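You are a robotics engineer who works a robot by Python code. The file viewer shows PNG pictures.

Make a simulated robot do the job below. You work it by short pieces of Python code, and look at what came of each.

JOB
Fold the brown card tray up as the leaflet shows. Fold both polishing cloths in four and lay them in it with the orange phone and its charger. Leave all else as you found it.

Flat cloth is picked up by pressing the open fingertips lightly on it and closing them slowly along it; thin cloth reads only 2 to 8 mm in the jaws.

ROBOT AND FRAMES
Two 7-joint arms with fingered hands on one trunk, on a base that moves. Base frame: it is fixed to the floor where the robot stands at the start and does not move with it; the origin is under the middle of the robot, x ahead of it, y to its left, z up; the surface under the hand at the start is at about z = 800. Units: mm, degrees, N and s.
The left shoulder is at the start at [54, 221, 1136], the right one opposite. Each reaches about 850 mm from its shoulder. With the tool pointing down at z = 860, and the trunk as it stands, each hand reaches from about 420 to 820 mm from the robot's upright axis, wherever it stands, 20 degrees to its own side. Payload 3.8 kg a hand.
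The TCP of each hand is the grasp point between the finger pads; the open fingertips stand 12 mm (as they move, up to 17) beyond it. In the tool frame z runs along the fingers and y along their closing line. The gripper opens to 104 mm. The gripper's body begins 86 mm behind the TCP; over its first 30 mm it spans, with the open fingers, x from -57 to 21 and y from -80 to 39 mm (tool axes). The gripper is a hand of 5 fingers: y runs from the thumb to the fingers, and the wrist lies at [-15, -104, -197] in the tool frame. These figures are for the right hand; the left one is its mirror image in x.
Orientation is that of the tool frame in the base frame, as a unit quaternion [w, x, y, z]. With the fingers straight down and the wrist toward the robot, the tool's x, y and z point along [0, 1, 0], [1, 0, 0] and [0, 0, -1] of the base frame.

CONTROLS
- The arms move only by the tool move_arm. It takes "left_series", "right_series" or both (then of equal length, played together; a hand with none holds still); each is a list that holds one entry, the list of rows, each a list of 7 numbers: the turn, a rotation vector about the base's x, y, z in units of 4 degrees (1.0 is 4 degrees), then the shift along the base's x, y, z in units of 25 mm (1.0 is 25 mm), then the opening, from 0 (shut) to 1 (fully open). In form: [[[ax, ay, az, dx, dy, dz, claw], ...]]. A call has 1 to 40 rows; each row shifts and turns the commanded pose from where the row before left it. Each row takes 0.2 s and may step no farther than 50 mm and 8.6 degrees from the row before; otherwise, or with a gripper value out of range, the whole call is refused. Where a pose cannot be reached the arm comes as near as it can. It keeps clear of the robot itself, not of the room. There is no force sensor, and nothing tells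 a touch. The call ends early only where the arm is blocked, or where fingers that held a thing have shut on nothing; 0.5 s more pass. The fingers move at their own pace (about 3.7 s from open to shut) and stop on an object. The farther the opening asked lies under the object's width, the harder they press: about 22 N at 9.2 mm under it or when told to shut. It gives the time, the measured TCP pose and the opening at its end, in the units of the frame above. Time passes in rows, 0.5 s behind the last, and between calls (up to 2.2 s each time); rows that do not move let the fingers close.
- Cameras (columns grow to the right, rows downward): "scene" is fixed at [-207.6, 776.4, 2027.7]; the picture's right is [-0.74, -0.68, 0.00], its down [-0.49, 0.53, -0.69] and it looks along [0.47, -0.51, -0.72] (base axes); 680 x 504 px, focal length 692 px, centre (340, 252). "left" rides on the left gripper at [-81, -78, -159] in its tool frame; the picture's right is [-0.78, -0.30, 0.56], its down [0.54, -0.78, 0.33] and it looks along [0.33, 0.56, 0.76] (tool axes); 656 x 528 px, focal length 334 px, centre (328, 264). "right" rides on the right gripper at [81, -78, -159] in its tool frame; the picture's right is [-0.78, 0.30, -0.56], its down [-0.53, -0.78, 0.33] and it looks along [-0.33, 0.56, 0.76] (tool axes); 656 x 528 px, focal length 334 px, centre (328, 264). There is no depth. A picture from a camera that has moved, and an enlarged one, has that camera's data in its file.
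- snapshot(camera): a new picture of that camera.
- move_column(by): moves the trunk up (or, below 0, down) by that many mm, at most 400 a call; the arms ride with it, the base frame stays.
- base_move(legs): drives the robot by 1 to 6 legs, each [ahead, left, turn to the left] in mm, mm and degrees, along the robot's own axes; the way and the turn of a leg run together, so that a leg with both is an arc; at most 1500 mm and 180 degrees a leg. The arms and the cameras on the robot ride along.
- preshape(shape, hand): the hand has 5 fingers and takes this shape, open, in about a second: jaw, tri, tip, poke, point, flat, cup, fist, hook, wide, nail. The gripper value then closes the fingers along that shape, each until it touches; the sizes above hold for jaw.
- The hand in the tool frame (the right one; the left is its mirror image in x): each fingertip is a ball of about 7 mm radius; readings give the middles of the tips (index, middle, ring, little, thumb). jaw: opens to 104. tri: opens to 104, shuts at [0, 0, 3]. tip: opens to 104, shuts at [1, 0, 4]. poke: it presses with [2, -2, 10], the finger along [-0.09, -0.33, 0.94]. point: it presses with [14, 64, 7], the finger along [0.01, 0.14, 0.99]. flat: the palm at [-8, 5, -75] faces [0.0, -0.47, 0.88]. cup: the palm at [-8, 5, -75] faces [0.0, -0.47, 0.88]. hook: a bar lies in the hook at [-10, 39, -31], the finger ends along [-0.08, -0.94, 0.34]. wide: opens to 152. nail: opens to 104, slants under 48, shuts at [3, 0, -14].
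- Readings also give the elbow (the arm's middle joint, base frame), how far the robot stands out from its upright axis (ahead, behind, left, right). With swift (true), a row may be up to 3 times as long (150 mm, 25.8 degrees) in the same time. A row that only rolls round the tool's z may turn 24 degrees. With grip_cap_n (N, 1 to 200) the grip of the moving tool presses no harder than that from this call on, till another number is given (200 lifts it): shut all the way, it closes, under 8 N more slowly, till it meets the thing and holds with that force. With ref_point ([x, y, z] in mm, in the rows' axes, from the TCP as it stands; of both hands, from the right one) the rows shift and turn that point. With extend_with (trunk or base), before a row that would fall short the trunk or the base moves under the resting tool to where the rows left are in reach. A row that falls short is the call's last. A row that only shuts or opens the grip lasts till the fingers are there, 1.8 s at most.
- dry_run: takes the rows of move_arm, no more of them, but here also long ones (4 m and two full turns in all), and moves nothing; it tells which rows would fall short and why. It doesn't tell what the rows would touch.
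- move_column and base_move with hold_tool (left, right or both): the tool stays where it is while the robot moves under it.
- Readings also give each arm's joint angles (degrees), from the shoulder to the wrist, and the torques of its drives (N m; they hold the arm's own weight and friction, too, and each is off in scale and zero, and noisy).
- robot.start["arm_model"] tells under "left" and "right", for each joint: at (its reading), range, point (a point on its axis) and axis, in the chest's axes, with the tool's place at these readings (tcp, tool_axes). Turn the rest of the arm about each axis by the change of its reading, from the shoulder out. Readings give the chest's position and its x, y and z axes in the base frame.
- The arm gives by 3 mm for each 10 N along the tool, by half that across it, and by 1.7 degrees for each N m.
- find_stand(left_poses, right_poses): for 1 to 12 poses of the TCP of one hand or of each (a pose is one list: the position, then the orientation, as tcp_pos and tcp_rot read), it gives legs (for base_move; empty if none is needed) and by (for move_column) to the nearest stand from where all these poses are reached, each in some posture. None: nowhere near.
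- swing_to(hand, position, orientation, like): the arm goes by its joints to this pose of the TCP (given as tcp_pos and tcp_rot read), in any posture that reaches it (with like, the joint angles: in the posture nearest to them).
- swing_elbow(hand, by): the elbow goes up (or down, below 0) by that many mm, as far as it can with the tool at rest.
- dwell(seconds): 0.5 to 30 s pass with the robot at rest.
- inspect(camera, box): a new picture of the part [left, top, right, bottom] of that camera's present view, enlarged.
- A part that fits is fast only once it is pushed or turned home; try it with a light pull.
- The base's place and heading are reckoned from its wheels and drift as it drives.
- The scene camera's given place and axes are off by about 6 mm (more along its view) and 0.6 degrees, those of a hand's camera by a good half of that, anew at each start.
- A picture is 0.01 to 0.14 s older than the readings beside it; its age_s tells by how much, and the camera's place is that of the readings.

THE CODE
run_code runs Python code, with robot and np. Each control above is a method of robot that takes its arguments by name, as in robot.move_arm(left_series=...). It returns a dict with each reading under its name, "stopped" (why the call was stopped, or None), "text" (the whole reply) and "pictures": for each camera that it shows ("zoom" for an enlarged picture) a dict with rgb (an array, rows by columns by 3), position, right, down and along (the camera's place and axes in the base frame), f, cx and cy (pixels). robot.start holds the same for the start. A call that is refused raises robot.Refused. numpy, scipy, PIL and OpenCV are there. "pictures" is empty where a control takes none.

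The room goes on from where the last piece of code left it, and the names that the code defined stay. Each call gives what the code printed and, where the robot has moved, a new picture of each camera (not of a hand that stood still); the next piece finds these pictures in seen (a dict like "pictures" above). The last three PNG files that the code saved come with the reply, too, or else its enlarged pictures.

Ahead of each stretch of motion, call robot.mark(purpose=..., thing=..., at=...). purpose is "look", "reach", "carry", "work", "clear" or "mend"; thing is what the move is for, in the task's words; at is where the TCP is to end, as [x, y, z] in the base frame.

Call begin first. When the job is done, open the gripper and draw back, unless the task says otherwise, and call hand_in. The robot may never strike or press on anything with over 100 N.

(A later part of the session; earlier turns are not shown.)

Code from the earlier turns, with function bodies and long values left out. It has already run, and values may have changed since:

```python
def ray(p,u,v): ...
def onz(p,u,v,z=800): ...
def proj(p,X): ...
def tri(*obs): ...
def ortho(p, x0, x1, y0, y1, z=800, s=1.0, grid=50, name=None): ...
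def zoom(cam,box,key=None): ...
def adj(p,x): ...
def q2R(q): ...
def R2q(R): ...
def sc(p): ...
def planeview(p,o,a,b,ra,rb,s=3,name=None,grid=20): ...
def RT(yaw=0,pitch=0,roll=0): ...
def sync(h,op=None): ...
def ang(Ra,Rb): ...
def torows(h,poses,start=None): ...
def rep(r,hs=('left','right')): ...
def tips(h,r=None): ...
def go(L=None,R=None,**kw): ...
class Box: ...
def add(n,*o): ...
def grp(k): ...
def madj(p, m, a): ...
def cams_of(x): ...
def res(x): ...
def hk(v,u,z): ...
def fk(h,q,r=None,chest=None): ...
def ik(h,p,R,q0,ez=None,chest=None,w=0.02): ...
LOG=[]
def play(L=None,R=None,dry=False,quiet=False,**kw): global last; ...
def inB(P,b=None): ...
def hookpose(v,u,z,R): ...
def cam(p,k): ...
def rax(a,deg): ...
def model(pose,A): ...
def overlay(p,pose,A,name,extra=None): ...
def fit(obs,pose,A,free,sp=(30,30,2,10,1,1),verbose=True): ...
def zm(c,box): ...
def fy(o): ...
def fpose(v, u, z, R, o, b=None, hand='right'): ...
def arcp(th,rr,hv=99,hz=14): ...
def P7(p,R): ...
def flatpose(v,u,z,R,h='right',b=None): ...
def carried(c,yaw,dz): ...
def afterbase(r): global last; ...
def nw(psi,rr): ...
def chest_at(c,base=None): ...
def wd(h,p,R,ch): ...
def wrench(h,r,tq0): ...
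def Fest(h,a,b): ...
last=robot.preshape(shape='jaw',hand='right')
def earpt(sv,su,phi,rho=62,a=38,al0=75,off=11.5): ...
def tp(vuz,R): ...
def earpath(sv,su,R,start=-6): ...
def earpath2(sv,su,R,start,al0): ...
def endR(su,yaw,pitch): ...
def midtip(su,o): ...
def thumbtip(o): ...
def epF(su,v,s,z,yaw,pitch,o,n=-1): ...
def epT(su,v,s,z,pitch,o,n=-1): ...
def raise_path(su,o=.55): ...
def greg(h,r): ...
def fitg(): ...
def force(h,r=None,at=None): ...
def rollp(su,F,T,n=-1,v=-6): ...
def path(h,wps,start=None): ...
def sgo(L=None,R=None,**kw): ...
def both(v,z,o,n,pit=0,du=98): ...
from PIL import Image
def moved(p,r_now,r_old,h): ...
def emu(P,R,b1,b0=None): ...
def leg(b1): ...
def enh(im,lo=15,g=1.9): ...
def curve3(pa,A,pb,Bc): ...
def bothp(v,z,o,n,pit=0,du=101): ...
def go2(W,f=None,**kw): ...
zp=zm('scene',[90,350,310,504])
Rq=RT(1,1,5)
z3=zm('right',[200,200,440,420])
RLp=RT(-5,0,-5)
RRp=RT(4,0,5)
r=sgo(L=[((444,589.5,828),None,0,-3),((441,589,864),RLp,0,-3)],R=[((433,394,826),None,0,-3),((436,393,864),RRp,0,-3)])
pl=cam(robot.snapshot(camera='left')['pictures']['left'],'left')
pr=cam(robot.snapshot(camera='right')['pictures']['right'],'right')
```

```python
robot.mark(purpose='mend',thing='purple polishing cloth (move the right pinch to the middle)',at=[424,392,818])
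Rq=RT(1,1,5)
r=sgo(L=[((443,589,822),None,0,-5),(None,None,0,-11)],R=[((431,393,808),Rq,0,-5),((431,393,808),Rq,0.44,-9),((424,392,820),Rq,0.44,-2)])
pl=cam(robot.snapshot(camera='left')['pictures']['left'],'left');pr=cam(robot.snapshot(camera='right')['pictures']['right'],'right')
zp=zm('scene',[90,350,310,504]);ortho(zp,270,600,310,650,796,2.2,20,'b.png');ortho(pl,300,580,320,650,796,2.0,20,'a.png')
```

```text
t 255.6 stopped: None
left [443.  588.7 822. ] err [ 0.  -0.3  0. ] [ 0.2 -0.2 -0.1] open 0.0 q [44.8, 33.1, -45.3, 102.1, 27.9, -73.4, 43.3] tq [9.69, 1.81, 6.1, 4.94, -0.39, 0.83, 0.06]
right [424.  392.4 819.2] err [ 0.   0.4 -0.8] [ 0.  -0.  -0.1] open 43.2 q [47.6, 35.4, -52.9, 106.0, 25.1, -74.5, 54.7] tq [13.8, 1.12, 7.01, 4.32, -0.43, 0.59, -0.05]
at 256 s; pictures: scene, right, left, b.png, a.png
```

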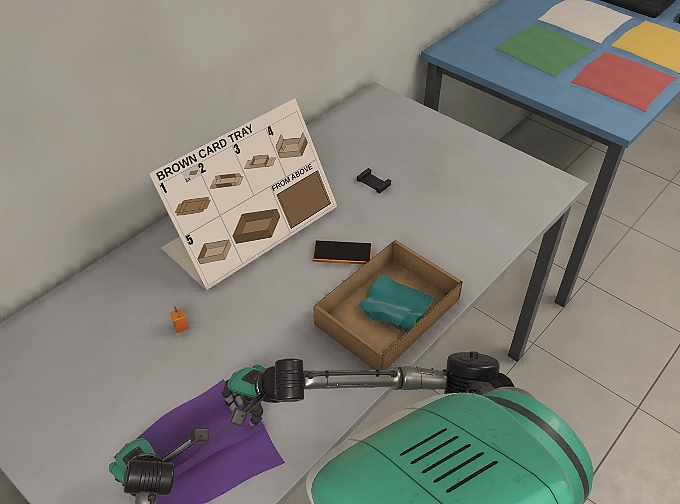

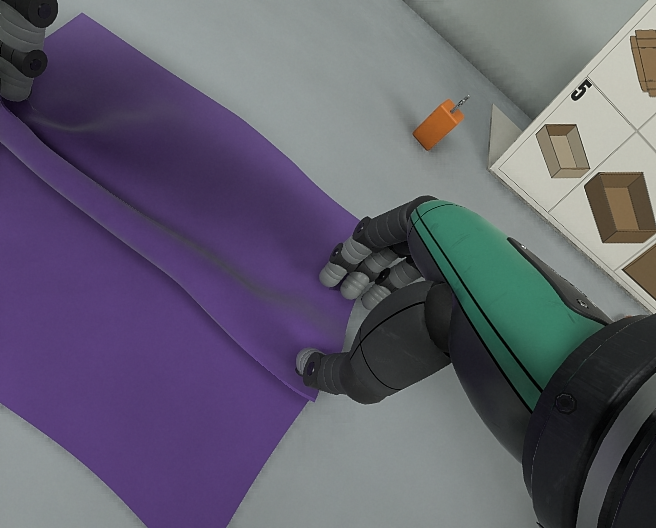

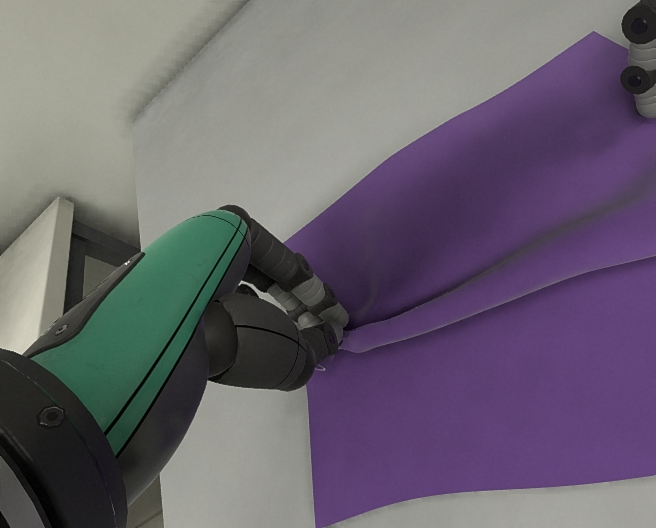

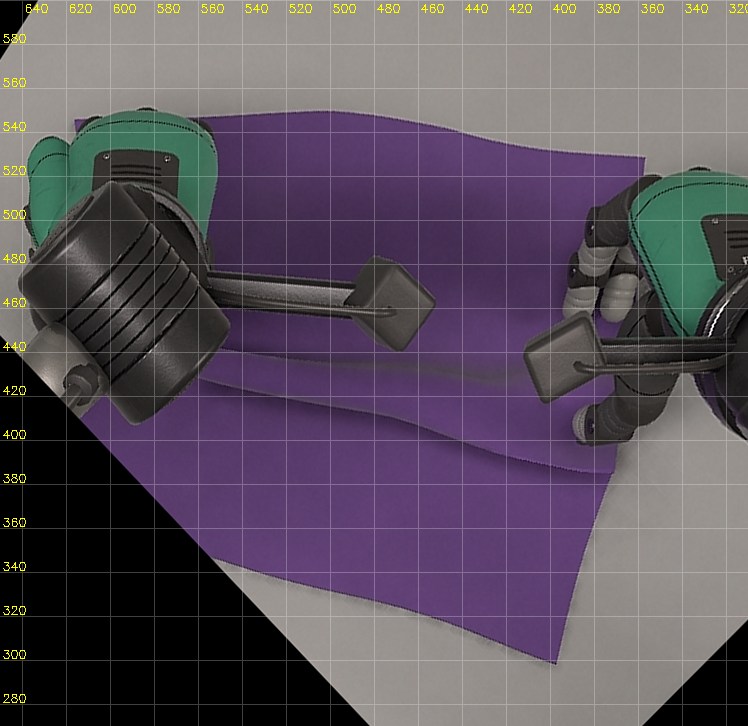

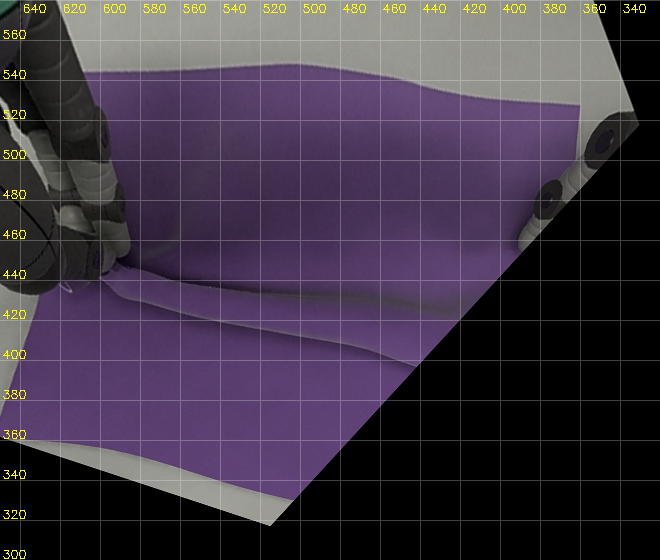

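```python
Rq=RT(-7,1,5)
r=sgo(R=[((400,398,832),Rq,0.38,-1),((352,408,826),Rq,0.36,-2),((350,409,808),Rq,0.36,-3),((320,415,808),Rq,0.36,-4),((322,415,826),Rq,0.36,-1),((392,400,828),Rq,0.38,-3)])
pl=cam(robot.snapshot(camera='left')['pictures']['left'],'left');pr=cam(robot.snapshot(camera='right')['pictures']['right'],'right')
zp=zm('scene',[90,350,310,504]);ortho(zp,250,580,310,650,796,2.2,20,'b.png');ortho(pr,250,580,320,650,796,2.0,20,'a.png')
```

```text
t 258.9 stopped: None
right [391.5 400.4 827.9] err [-0.5  0.4 -0.1] [0.1 0.2 0.1] open 40.5 q [45.4, 34.7, -53.8, 113.2, 19.1, -84.0, 65.3] tq [12.19, 1.59, 6.61, 4.69, -0.68, 0.54, 0.03]
at 259 s; pictures: scene, right, b.png, a.png
```

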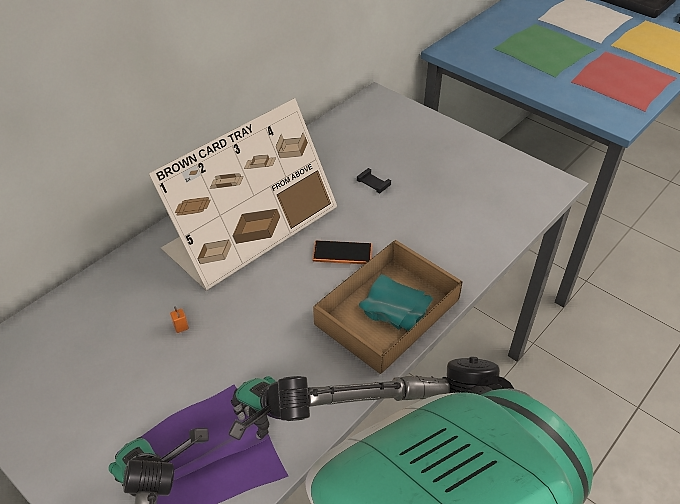

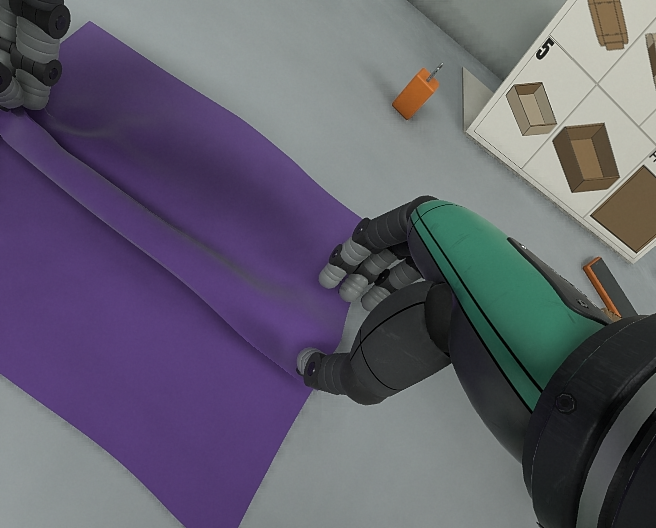

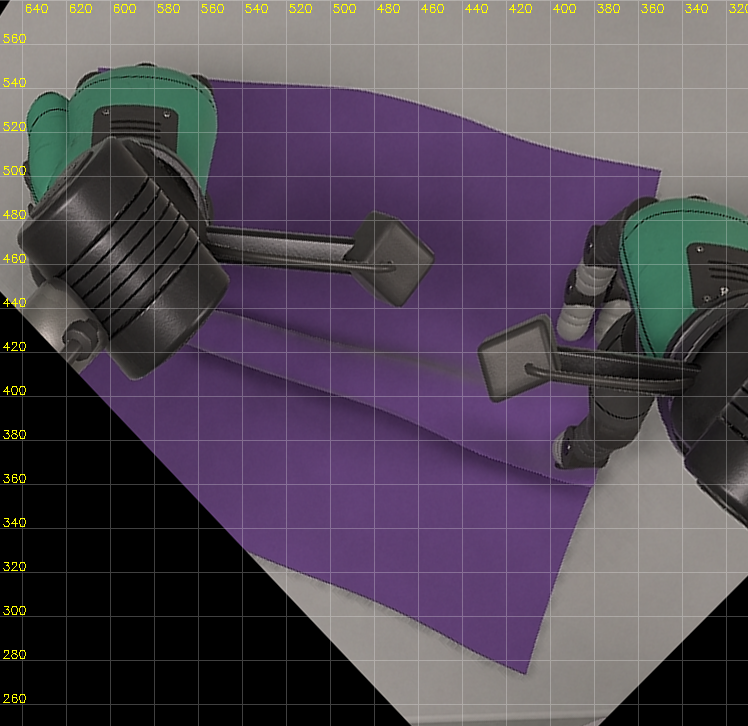

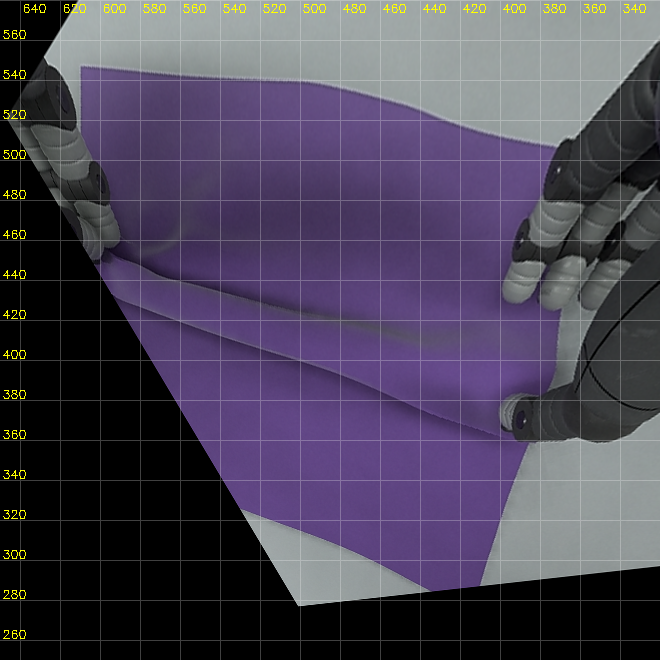

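```python
E=Box((395.5,405),-15,794);Rq=RT(-11,1,5)
r=sgo(R=[(E(-12,0,26),Rq,0.52,-3),(E(-12,0,13),Rq,0.52,-3),(E(-12,0,13),Rq,0.79,-6),(E(-8,0,28),Rq,0.76,-2)])
pr=cam(robot.snapshot(camera='right')['pictures']['right'],'right')
zp=zm('scene',[90,350,310,504]);ortho(zp,250,580,310,650,796,2.2,20,'b.png');ortho(pr,250,580,320,650,796,2.0,20,'a.png')
```

```text
t 262.5 stopped: None
right [387.3 407.1 822. ] err [-0.5  0.   0. ] [ 0.1  0.1 -0. ] open 73.1 q [44.5, 32.2, -54.5, 112.8, 15.4, -87.1, 69.2] tq [12.39, 0.4, 6.14, 4.17, -0.68, 0.43, 0.02]
at 262 s; pictures: scene, right, b.png, a.png
```

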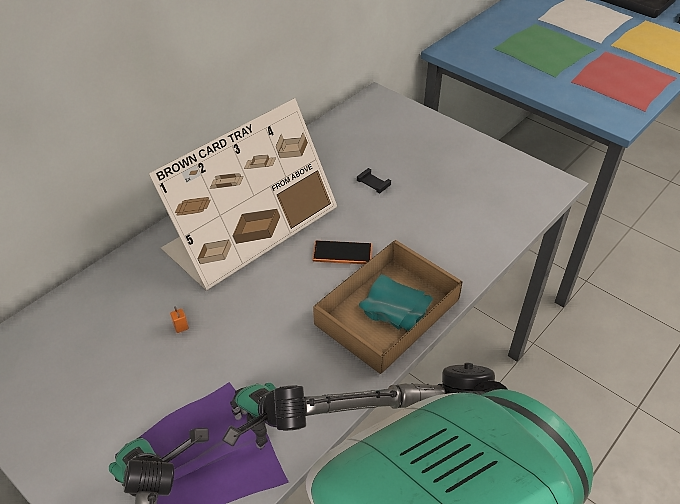

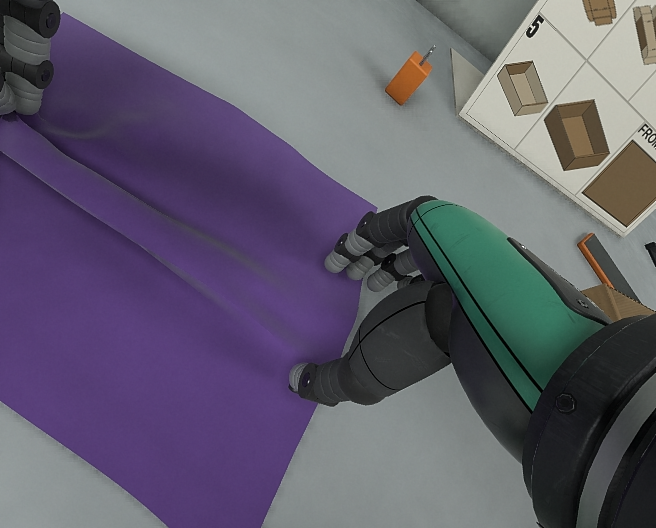

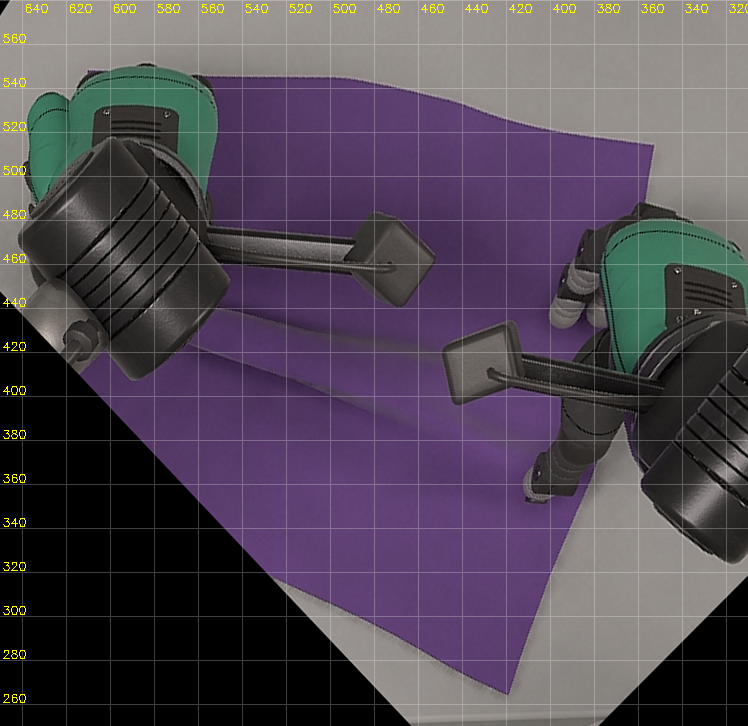

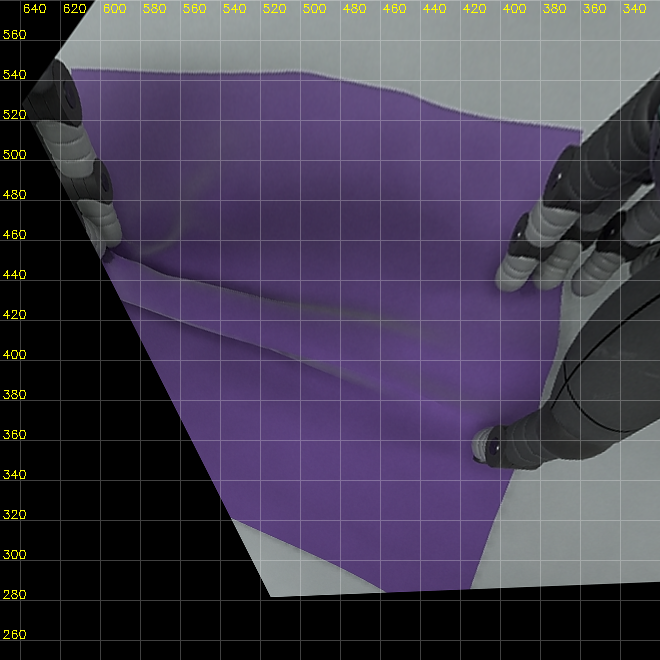

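```python
r=sgo(R=[(E(2,0,26),Rq,0.38,-8),(E(2,0,12),Rq,0.38,-3),(E(2,0,11.5),Rq,0,-8),(None,None,0,-1)])
print(force('right'),r['right_fingertips'])
if r['right_opening']>5:
    robot.mark(purpose='work',thing='purple polishing cloth (fold in half)',at=[425,396,864])
    r=sgo(L=[((443,589,828),None,0,-3),((432,590,864),RT(-6,0,-5),0,-4)],R=[(E(3,0,32),None,0,-3),((424,399,862),RT(3,0,5),0,-4)])
print(force('left'),force('right'))
pl=cam(robot.snapshot(camera='left')['pictures']['left'],'left');pr=cam(robot.snapshot(camera='right')['pictures']['right'],'right')
ortho(pl,300,580,320,650,796,2.0,20,'a.png');ortho(pr,300,580,320,650,796,2.0,20,'b.png')
```

```text
t 267.6 stopped: None
right [397.6 405.3 808.8] err [0.2 0.8 3.3] [ 0.2 -0.3  0.1] open 5.1 q [44.1, 31.7, -54.6, 109.7, 14.5, -84.1, 68.7] tq [9.37, 2.17, 4.46, 3.4, -0.08, 0.03, -0.08]
[-0.7 -0.4 -5.6] [[6.7, 8.9, 4.2], [-10.7, 6.5, 2.2], [-27.6, 4.5, -0.6], [-41.6, 7.2, -11.9], [0.3, -1.0, 0.3]]
t 270.4 stopped: None
left [432.7 590.2 864.6] err [0.7 0.2 0.6] [-0.2  0.2 -0.1] open 0.0 q [46.8, 34.5, -42.8, 107.1, 31.9, -79.1, 42.5] tq [8.98, 1.53, 5.91, 4.33, -0.38, 0.8, -0.05]
right [423.7 399.1 862. ] err [-0.3  0.1  0. ] [ 0.3  0.1 -0.2] open 2.6 q [51.3, 34.4, -50.5, 107.8, 30.3, -80.0, 51.7] tq [13.5, 1.95, 7.23, 4.17, -0.58, 0.55, 0.01]
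[ 0.2 -0.5 -1.2] [-0.2 -0.8  0.4]
at 271 s; pictures: scene, right, left, a.png, b.png
```

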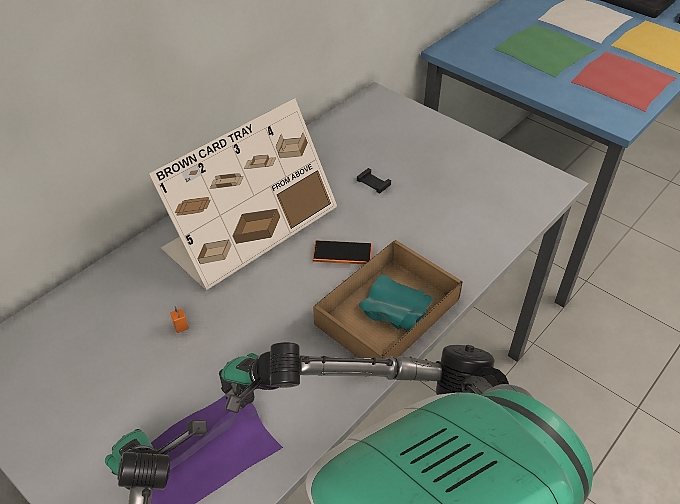

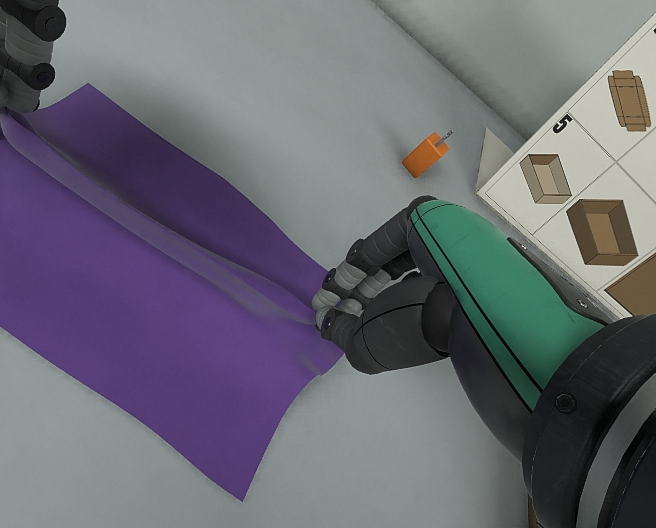

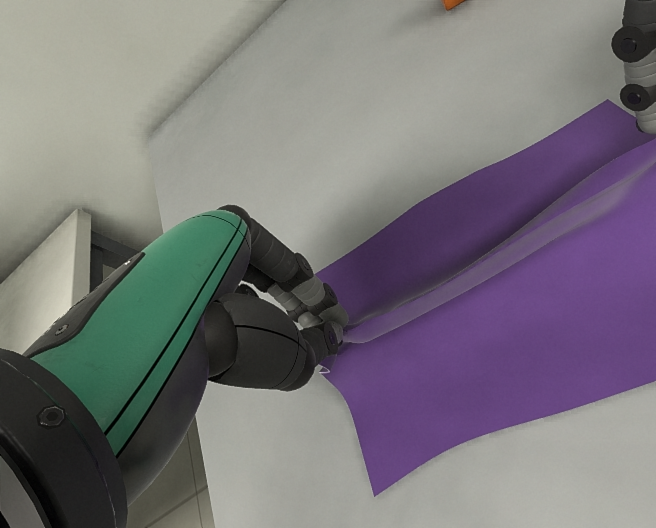

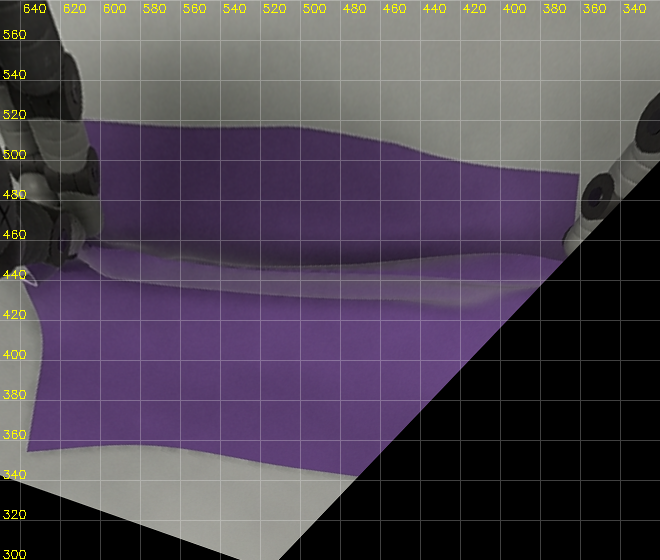

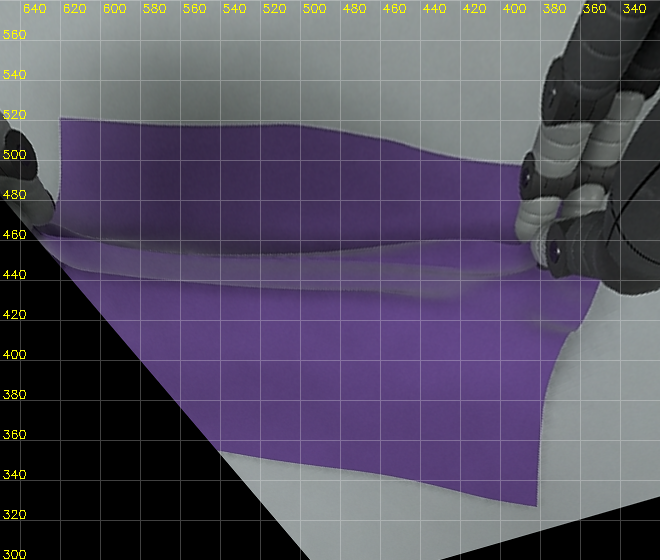

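```python
r=sgo(L=[((450,591,955),RT(-6,4,-5),0,20)],R=[((446,395,953),RT(4,4,5),0,20)])
print(force('left'),force('right'))
z=zm('scene',[90,330,310,504]);Image.fromarray(enh(z['rgb'],10,1.5)).save('a.png')
zl=zm('left',[290,110,656,460]);Image.fromarray(enh(zl['rgb'],10,1.7)).save('b.png')
zr=zm('right',[0,110,366,460]);Image.fromarray(enh(zr['rgb'],10,1.7)).save('c.png')
```

```text
t 272.1 stopped: None
left [450.6 590.4 955.4] err [ 0.6 -0.6  0.4] [ 0.1  0.1 -0.2] open 0.0 q [55.8, 33.2, -40.0, 108.4, 35.3, -86.2, 41.8] tq [9.64, 3.22, 6.32, 3.81, -0.63, 0.75, -0.01]
right [445.4 395.8 952.8] err [-0.6  0.8 -0.2] [-0.   0.2 -0.2] open 2.6 q [59.6, 32.7, -46.0, 108.3, 34.7, -86.5, 48.1] tq [14.72, 1.94, 7.32, 3.27, -0.82, 0.36, -0.02]
[-0.   1.2 -0.7] [-0.6 -1.9  0.6]
at 273 s; pictures: scene, right, left, a.png, b.png, c.png
```

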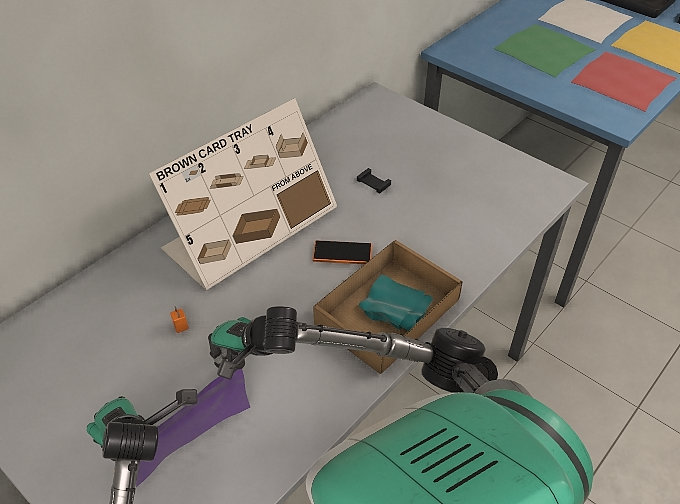

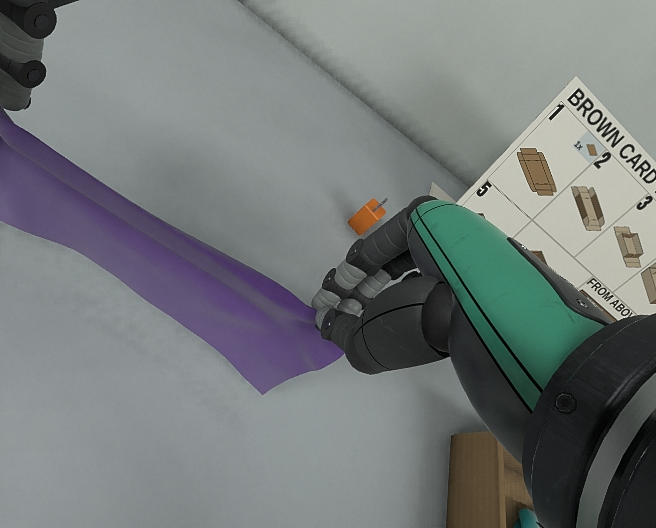

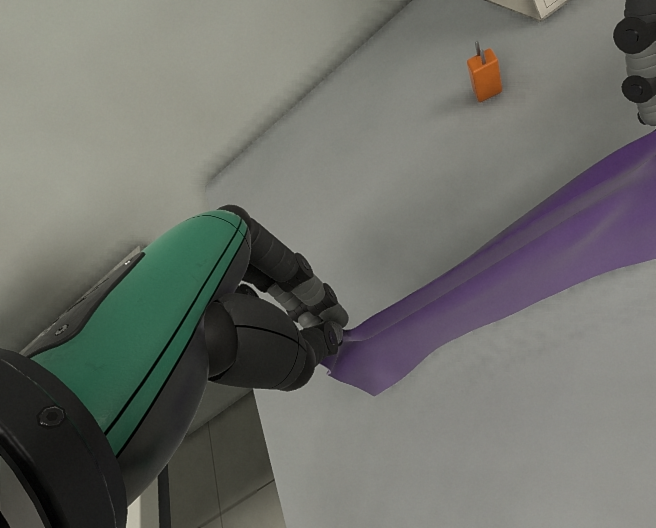

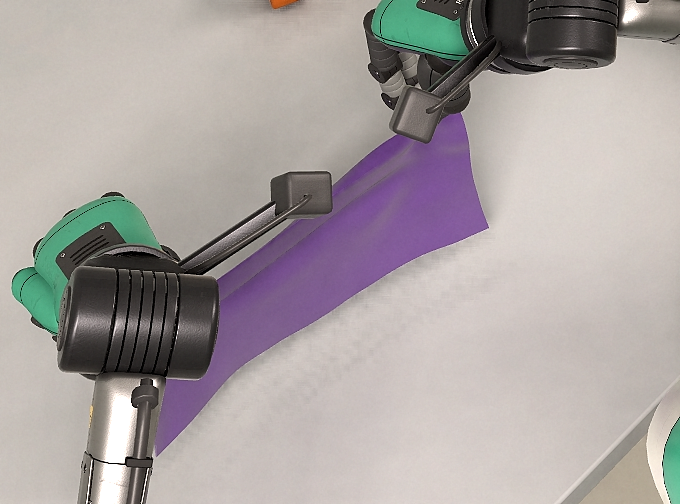

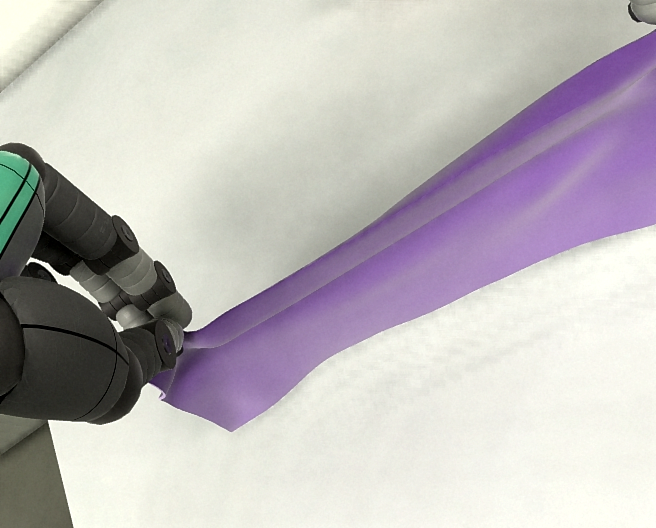

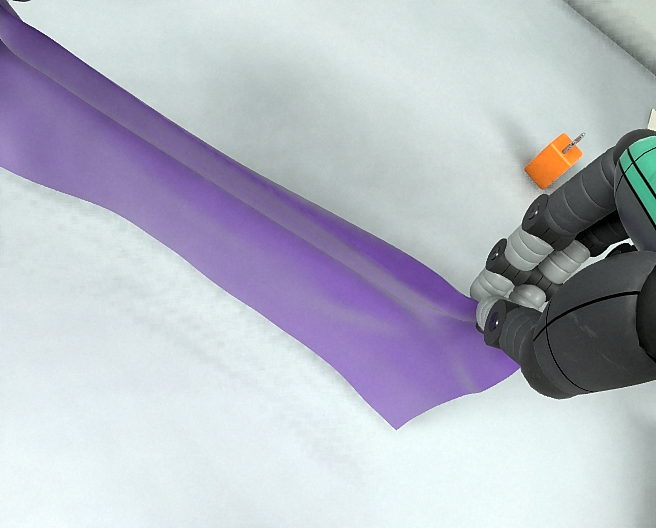

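```python
a=tri((z,157,456),(zl,232,431));b=tri((z,489,228),(zr,397,429));print(a,b)
print(tips('left'),tips('right'))
z3=zm('left',[295,300,385,400]);Image.fromarray(enh(z3['rgb'],10,2)).save('c.png')
```

```text
(array([444.6, 624.7, 829.2]), [0.3, 0.3]) (array([436.9, 363.3, 788.3]), [2.6, 2.6])
[[456.1 586.6 952.8]
 [457.6 600.  950.8]
 [455.3 617.6 952.6]
 [456.5 633.  964.6]
 [449.9 593.4 953.9]] [[454.4 400.9 949.5]
 [452.1 385.7 950.3]
 [448.8 367.4 950.3]
 [452.3 353.4 961.7]
 [444.8 394.5 952.6]]
at 273 s; pictures: c.png
```

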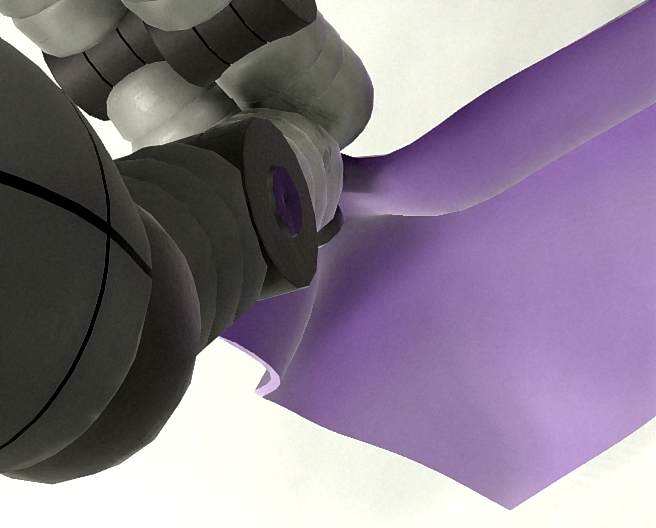

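```python
print([onz(z,489,228,q).round() for q in(810,820,830)],[onz(zr,397,429,q).round() for q in(810,820,830)])
CQ=Box((440,493),-0.5,794)
def bothq(v,z,o,n,pit=0,du=98):
    return (CQ(v,du,z+1),RT(-6,pit,-5),o,n),(CQ(v,-du,z-1),RT(4,pit,5),o,n)
robot.mark(purpose='work',thing='purple polishing cloth (lay it down doubled)',at=CQ(-78,-98,22).tolist())
r=go2([(62,160,0,-3,6),(48,138,0,-2,10),(18,108,0,-2,14),(-18,76,0,-2,19),(-50,46,0,-2,24),(-78,22,0,-3,28)],f=bothq)
z=zm('scene',[100,360,320,504]);Image.fromarray(enh(z['rgb'],10,1.5)).save('a.png')
ortho(z,300,560,330,660,798,2.2,20,'b.png')
```

```text
[array([425., 368., 810.]), array([420., 371., 820.]), array([415., 375., 830.])] [array([431., 372., 810.]), array([428., 375., 820.]), array([426., 378., 830.])]
t 276.3 stopped: None
left [362.8 591.7 817.5] err [-0.1  0.   0.5] [-0.  -0.1  0.1] open 0.0 q [16.0, 45.6, -45.0, 126.9, -17.9, -55.6, 69.3] tq [5.42, 4.17, 5.43, 5.09, -0.85, 0.03, -0.03]
right [360.9 396.1 815.1] err [-0.2  0.4  0.1] [ 0.2 -0.2  0. ] open 2.4 q [25.9, 45.4, -56.7, 125.4, -20.4, -61.7, 76.6] tq [8.39, 4.07, 5.82, 4.59, -1.12, -0.1, -0.06]
at 276 s; pictures: scene, right, left, a.png, b.png
```

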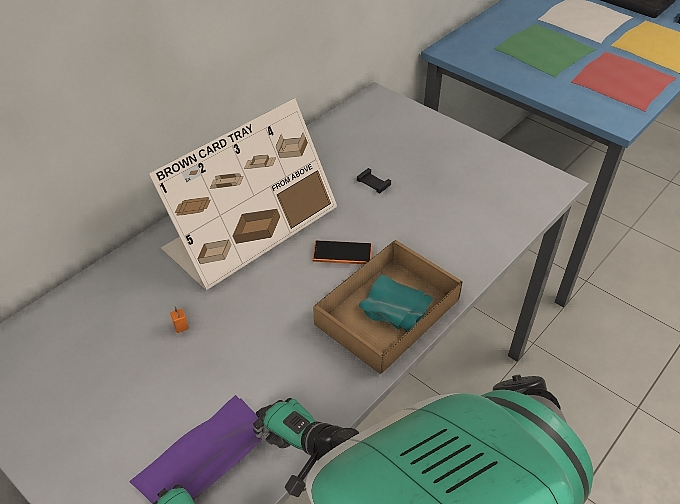

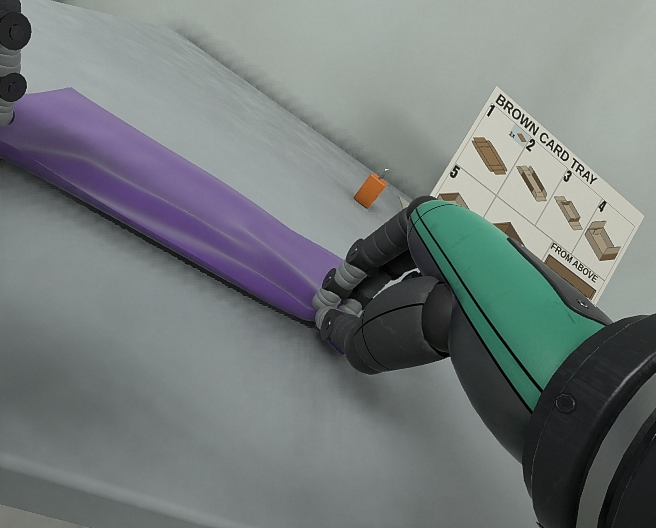

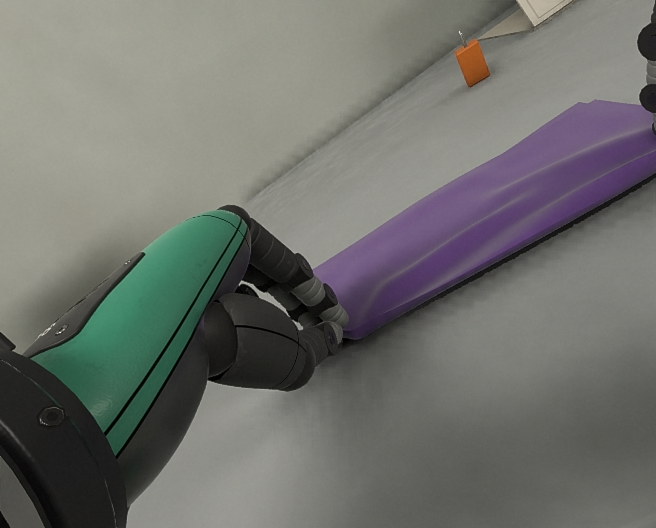

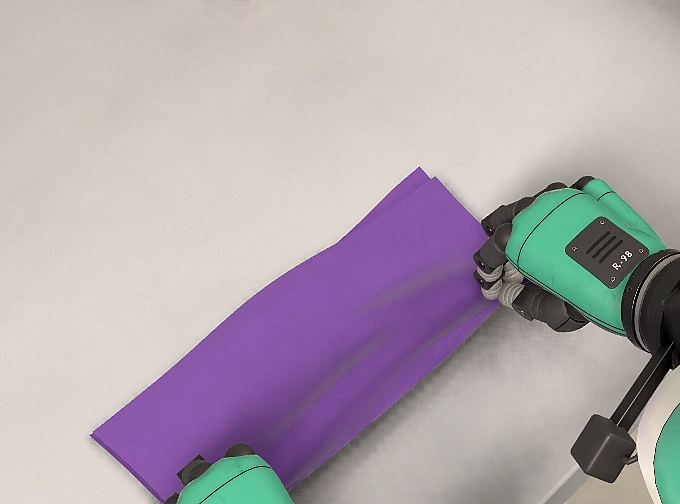

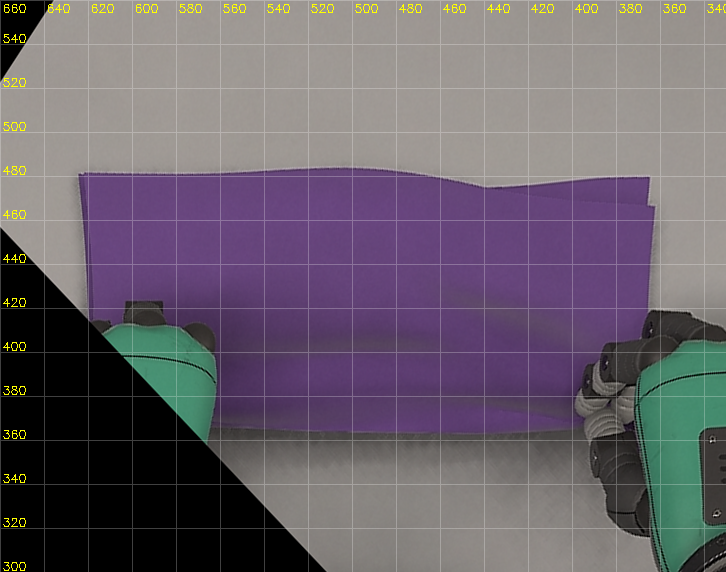

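```python
robot.mark(purpose='clear',thing='purple polishing cloth',at=[423,480,900])
l1,r1=bothq(-80,26,0.2,-4,28);l2,r2=bothq(-88,66,0.3,-2,20)
Lw=[l1,l2,((400,700,955),RT(-60,5,-3),0.2,-11)]
Rw=[r1,r2,((420,470,900),RT(89,0,1),0.38,-11)]
r=sgo(L=Lw,R=Rw)
pl=cam(robot.snapshot(camera='left')['pictures']['left'],'left');pr=cam(robot.snapshot(camera='right')['pictures']['right'],'right')
ortho(pl,300,560,330,660,799,2.0,20,'a.png');ortho(pr,300,560,330,660,799,2.0,20,'b.png')
```

```text
t 280.7 stopped: None
left [400.4 700.7 954.3] err [ 0.4  0.7 -0.7] [ 0.  -0.2  0.1] open 21.4 q [55.4, 59.2, -37.0, 100.5, 95.1, -71.7, -30.0] tq [8.13, 6.53, 7.6, 2.38, 0.31, 1.08, -0.03]
right [420.2 469.3 899.8] err [ 0.2 -0.7 -0.2] [-0.1 -0.1 -0.1] open 38.6 q [74.0, 25.9, -62.2, 78.0, 91.7, -74.9, -45.6] tq [17.03, 0.66, 7.21, 3.24, 0.51, 0.58, 0.04]
at 281 s; pictures: scene, right, left, a.png, b.png
```

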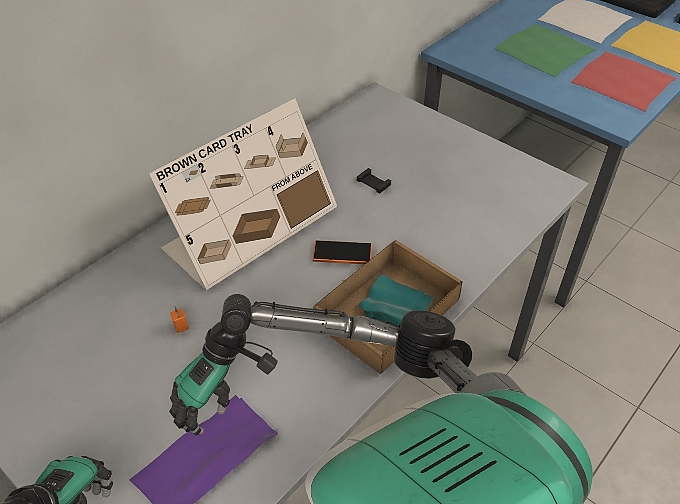

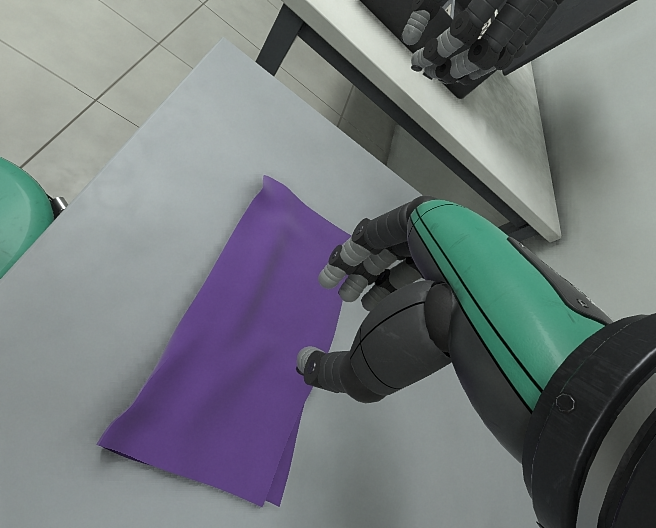

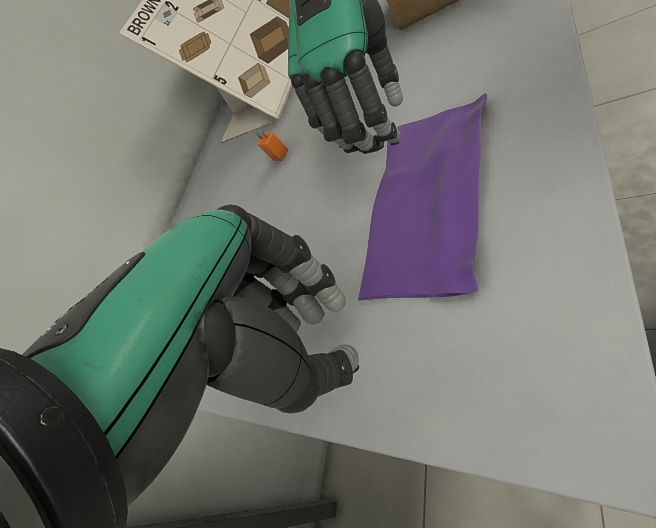

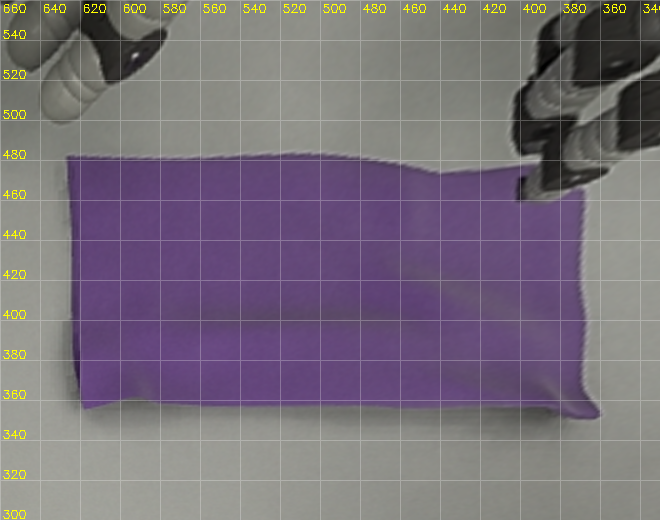

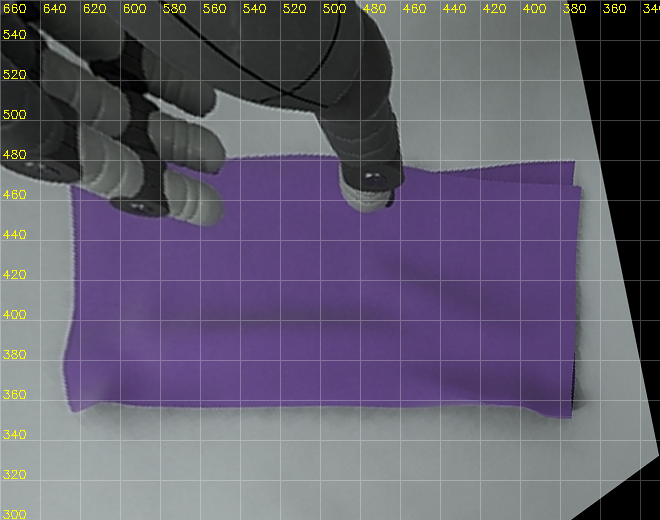

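```python
print(last['left_elbow'],last['right_elbow'])
robot.mark(purpose='reach',thing='purple polishing cloth',at=[424,503,807])
R4=RT(89.5,1.5,1)
r=sgo(R=[((424,501,848),R4,0.38,-2),((424,503,822),R4,0.38,-2),((424,503,807),R4,0.38,-3)])
print(tips('right'),force('right'))
robot.mark(purpose='work',thing='purple polishing cloth (pinch the middle of the doubled strip)',at=[424,503,807])
r=sgo(R=[((424,503,806.5),R4,0,-8),(None,None,0,-1)])
print(tips('right'),force('right'),r['right_fingertips'])
pl=cam(robot.snapshot(camera='left')['pictures']['left'],'left');pr=cam(robot.snapshot(camera='right')['pictures']['right'],'right')
ortho(pl,300,560,330,660,799,2.0,20,'a.png')
z3=zm('right',[100,150,440,450]);Image.fromarray(enh(z3['rgb'],10,1.7)).save('c.png')
```

```text
[71.2, 946.8, 1053.1] [184.0, 159.0, 1047.9]
t 282.5 stopped: None
right [424.1 503.4 810.6] err [0.1 0.4 3.6] [-0.4  0.  -0.1] open 39.3 q [68.2, 18.9, -65.9, 67.6, 89.6, -66.5, -53.3] tq [14.15, -0.58, 4.33, 2.34, 0.1, 0.23, -0.03]
[[418.  528.9 807.3]
 [435.2 530.  806.7]
 [452.9 529.7 810.3]
 [466.8 532.  823.4]
 [422.7 475.5 806.6]] [ 0.1  1.2 -7.2]
t 285.4 stopped: None
right [424.4 503.9 809.1] err [0.4 0.9 2.6] [ 0.3 -0.1 -0.1] open 8.8 q [67.9, 19.1, -65.7, 67.8, 89.7, -66.0, -53.7] tq [14.28, -0.1, 4.47, 2.07, 0.05, -0.05, -0.04]
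[[418.1 515.5 806.6]
 [435.6 513.5 806.2]
 [452.2 510.3 808.5]
 [466.5 513.7 820.7]
 [423.7 500.2 808.1]] [-0.5 -0.3 -6.4] [[6.4, 11.4, 3.0], [-11.2, 9.6, 3.0], [-27.7, 6.7, 0.4], [-41.8, 10.6, -11.9], [0.6, -3.7, 0.9]]
at 285 s; pictures: scene, right, a.png, c.png
```

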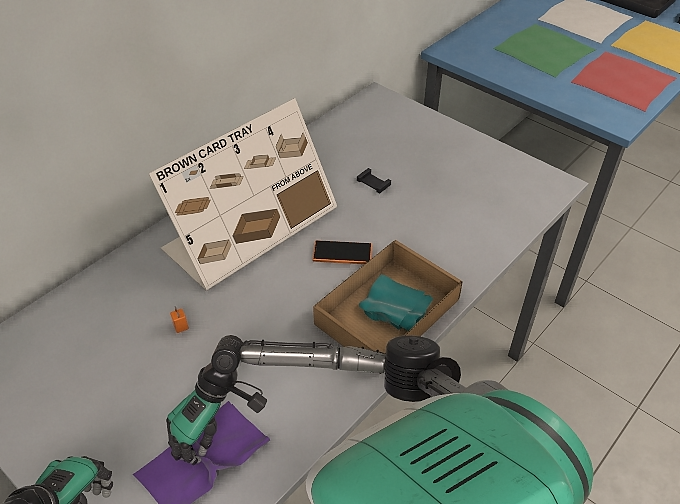

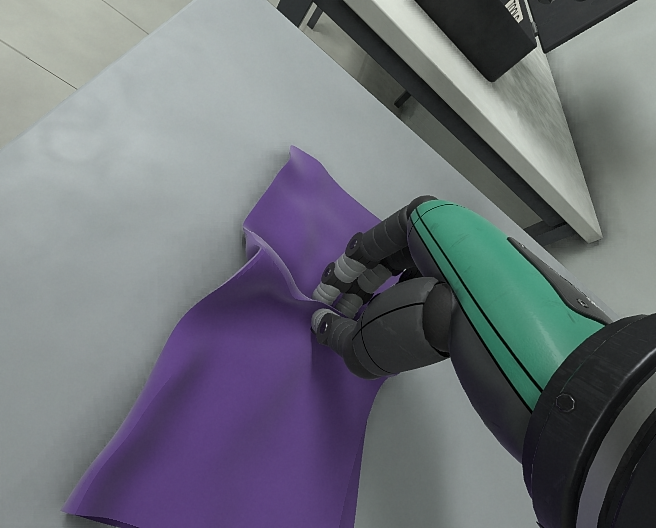

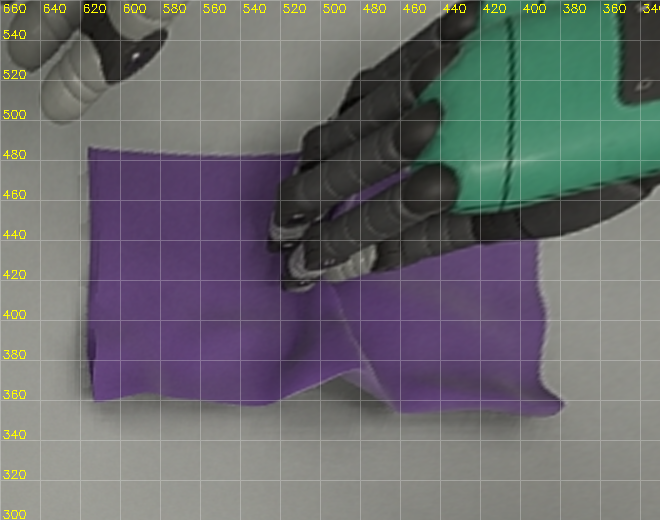

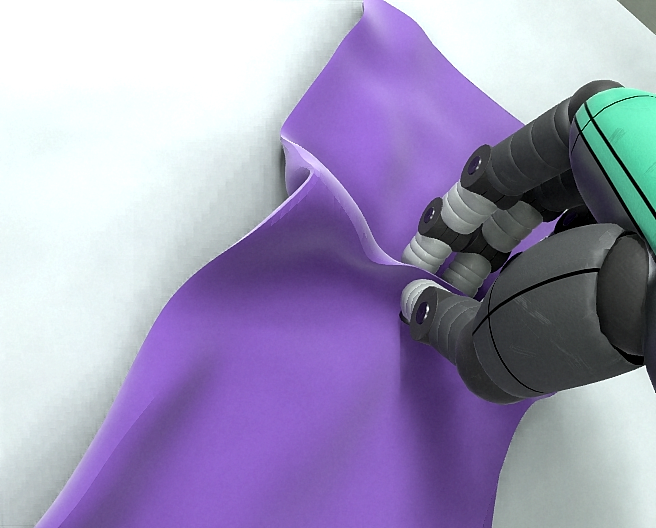

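```python
robot.mark(purpose='work',thing='purple polishing cloth (fold in four)',at=[424,503,965])
r=sgo(R=[((424,503,826),R4,0,7),((424,503,862),R4,0,14)])
if not r['bad'] and r['right_opening']>3:
    r=sgo(R=[((424,503,965),RT(89.5,0,1),0,20)])
z=zm('scene',[130,350,300,490]);Image.fromarray(enh(z['rgb'],10,1.5)).save('a.png')
zl=zm('left',[330,20,560,250]);Image.fromarray(enh(zl['rgb'],10,1.7)).save('b.png')
zr=zm('right',[160,220,420,470]);Image.fromarray(enh(zr['rgb'],10,1.7)).save('c.png')
```

```text
t 287.1 stopped: None
right [424.1 502.8 861.6] err [ 0.1 -0.2 -0.4] [-0.   0.  -0.1] open 6.1 q [71.4, 20.6, -63.7, 72.3, 90.0, -70.6, -48.6] tq [17.51, -0.08, 7.53, 3.09, 0.62, 0.5, 0.0]
t 288.8 stopped: None
right [423.7 502.5 964.8] err [-0.3 -0.5 -0.2] [ 0.1 -0.1 -0.1] open 6.1 q [80.8, 20.3, -61.0, 74.7, 92.8, -79.2, -41.1] tq [17.89, 0.45, 7.54, 2.95, 0.42, 0.71, 0.06]
at 291 s; pictures: scene, right, a.png, b.png, c.png
```

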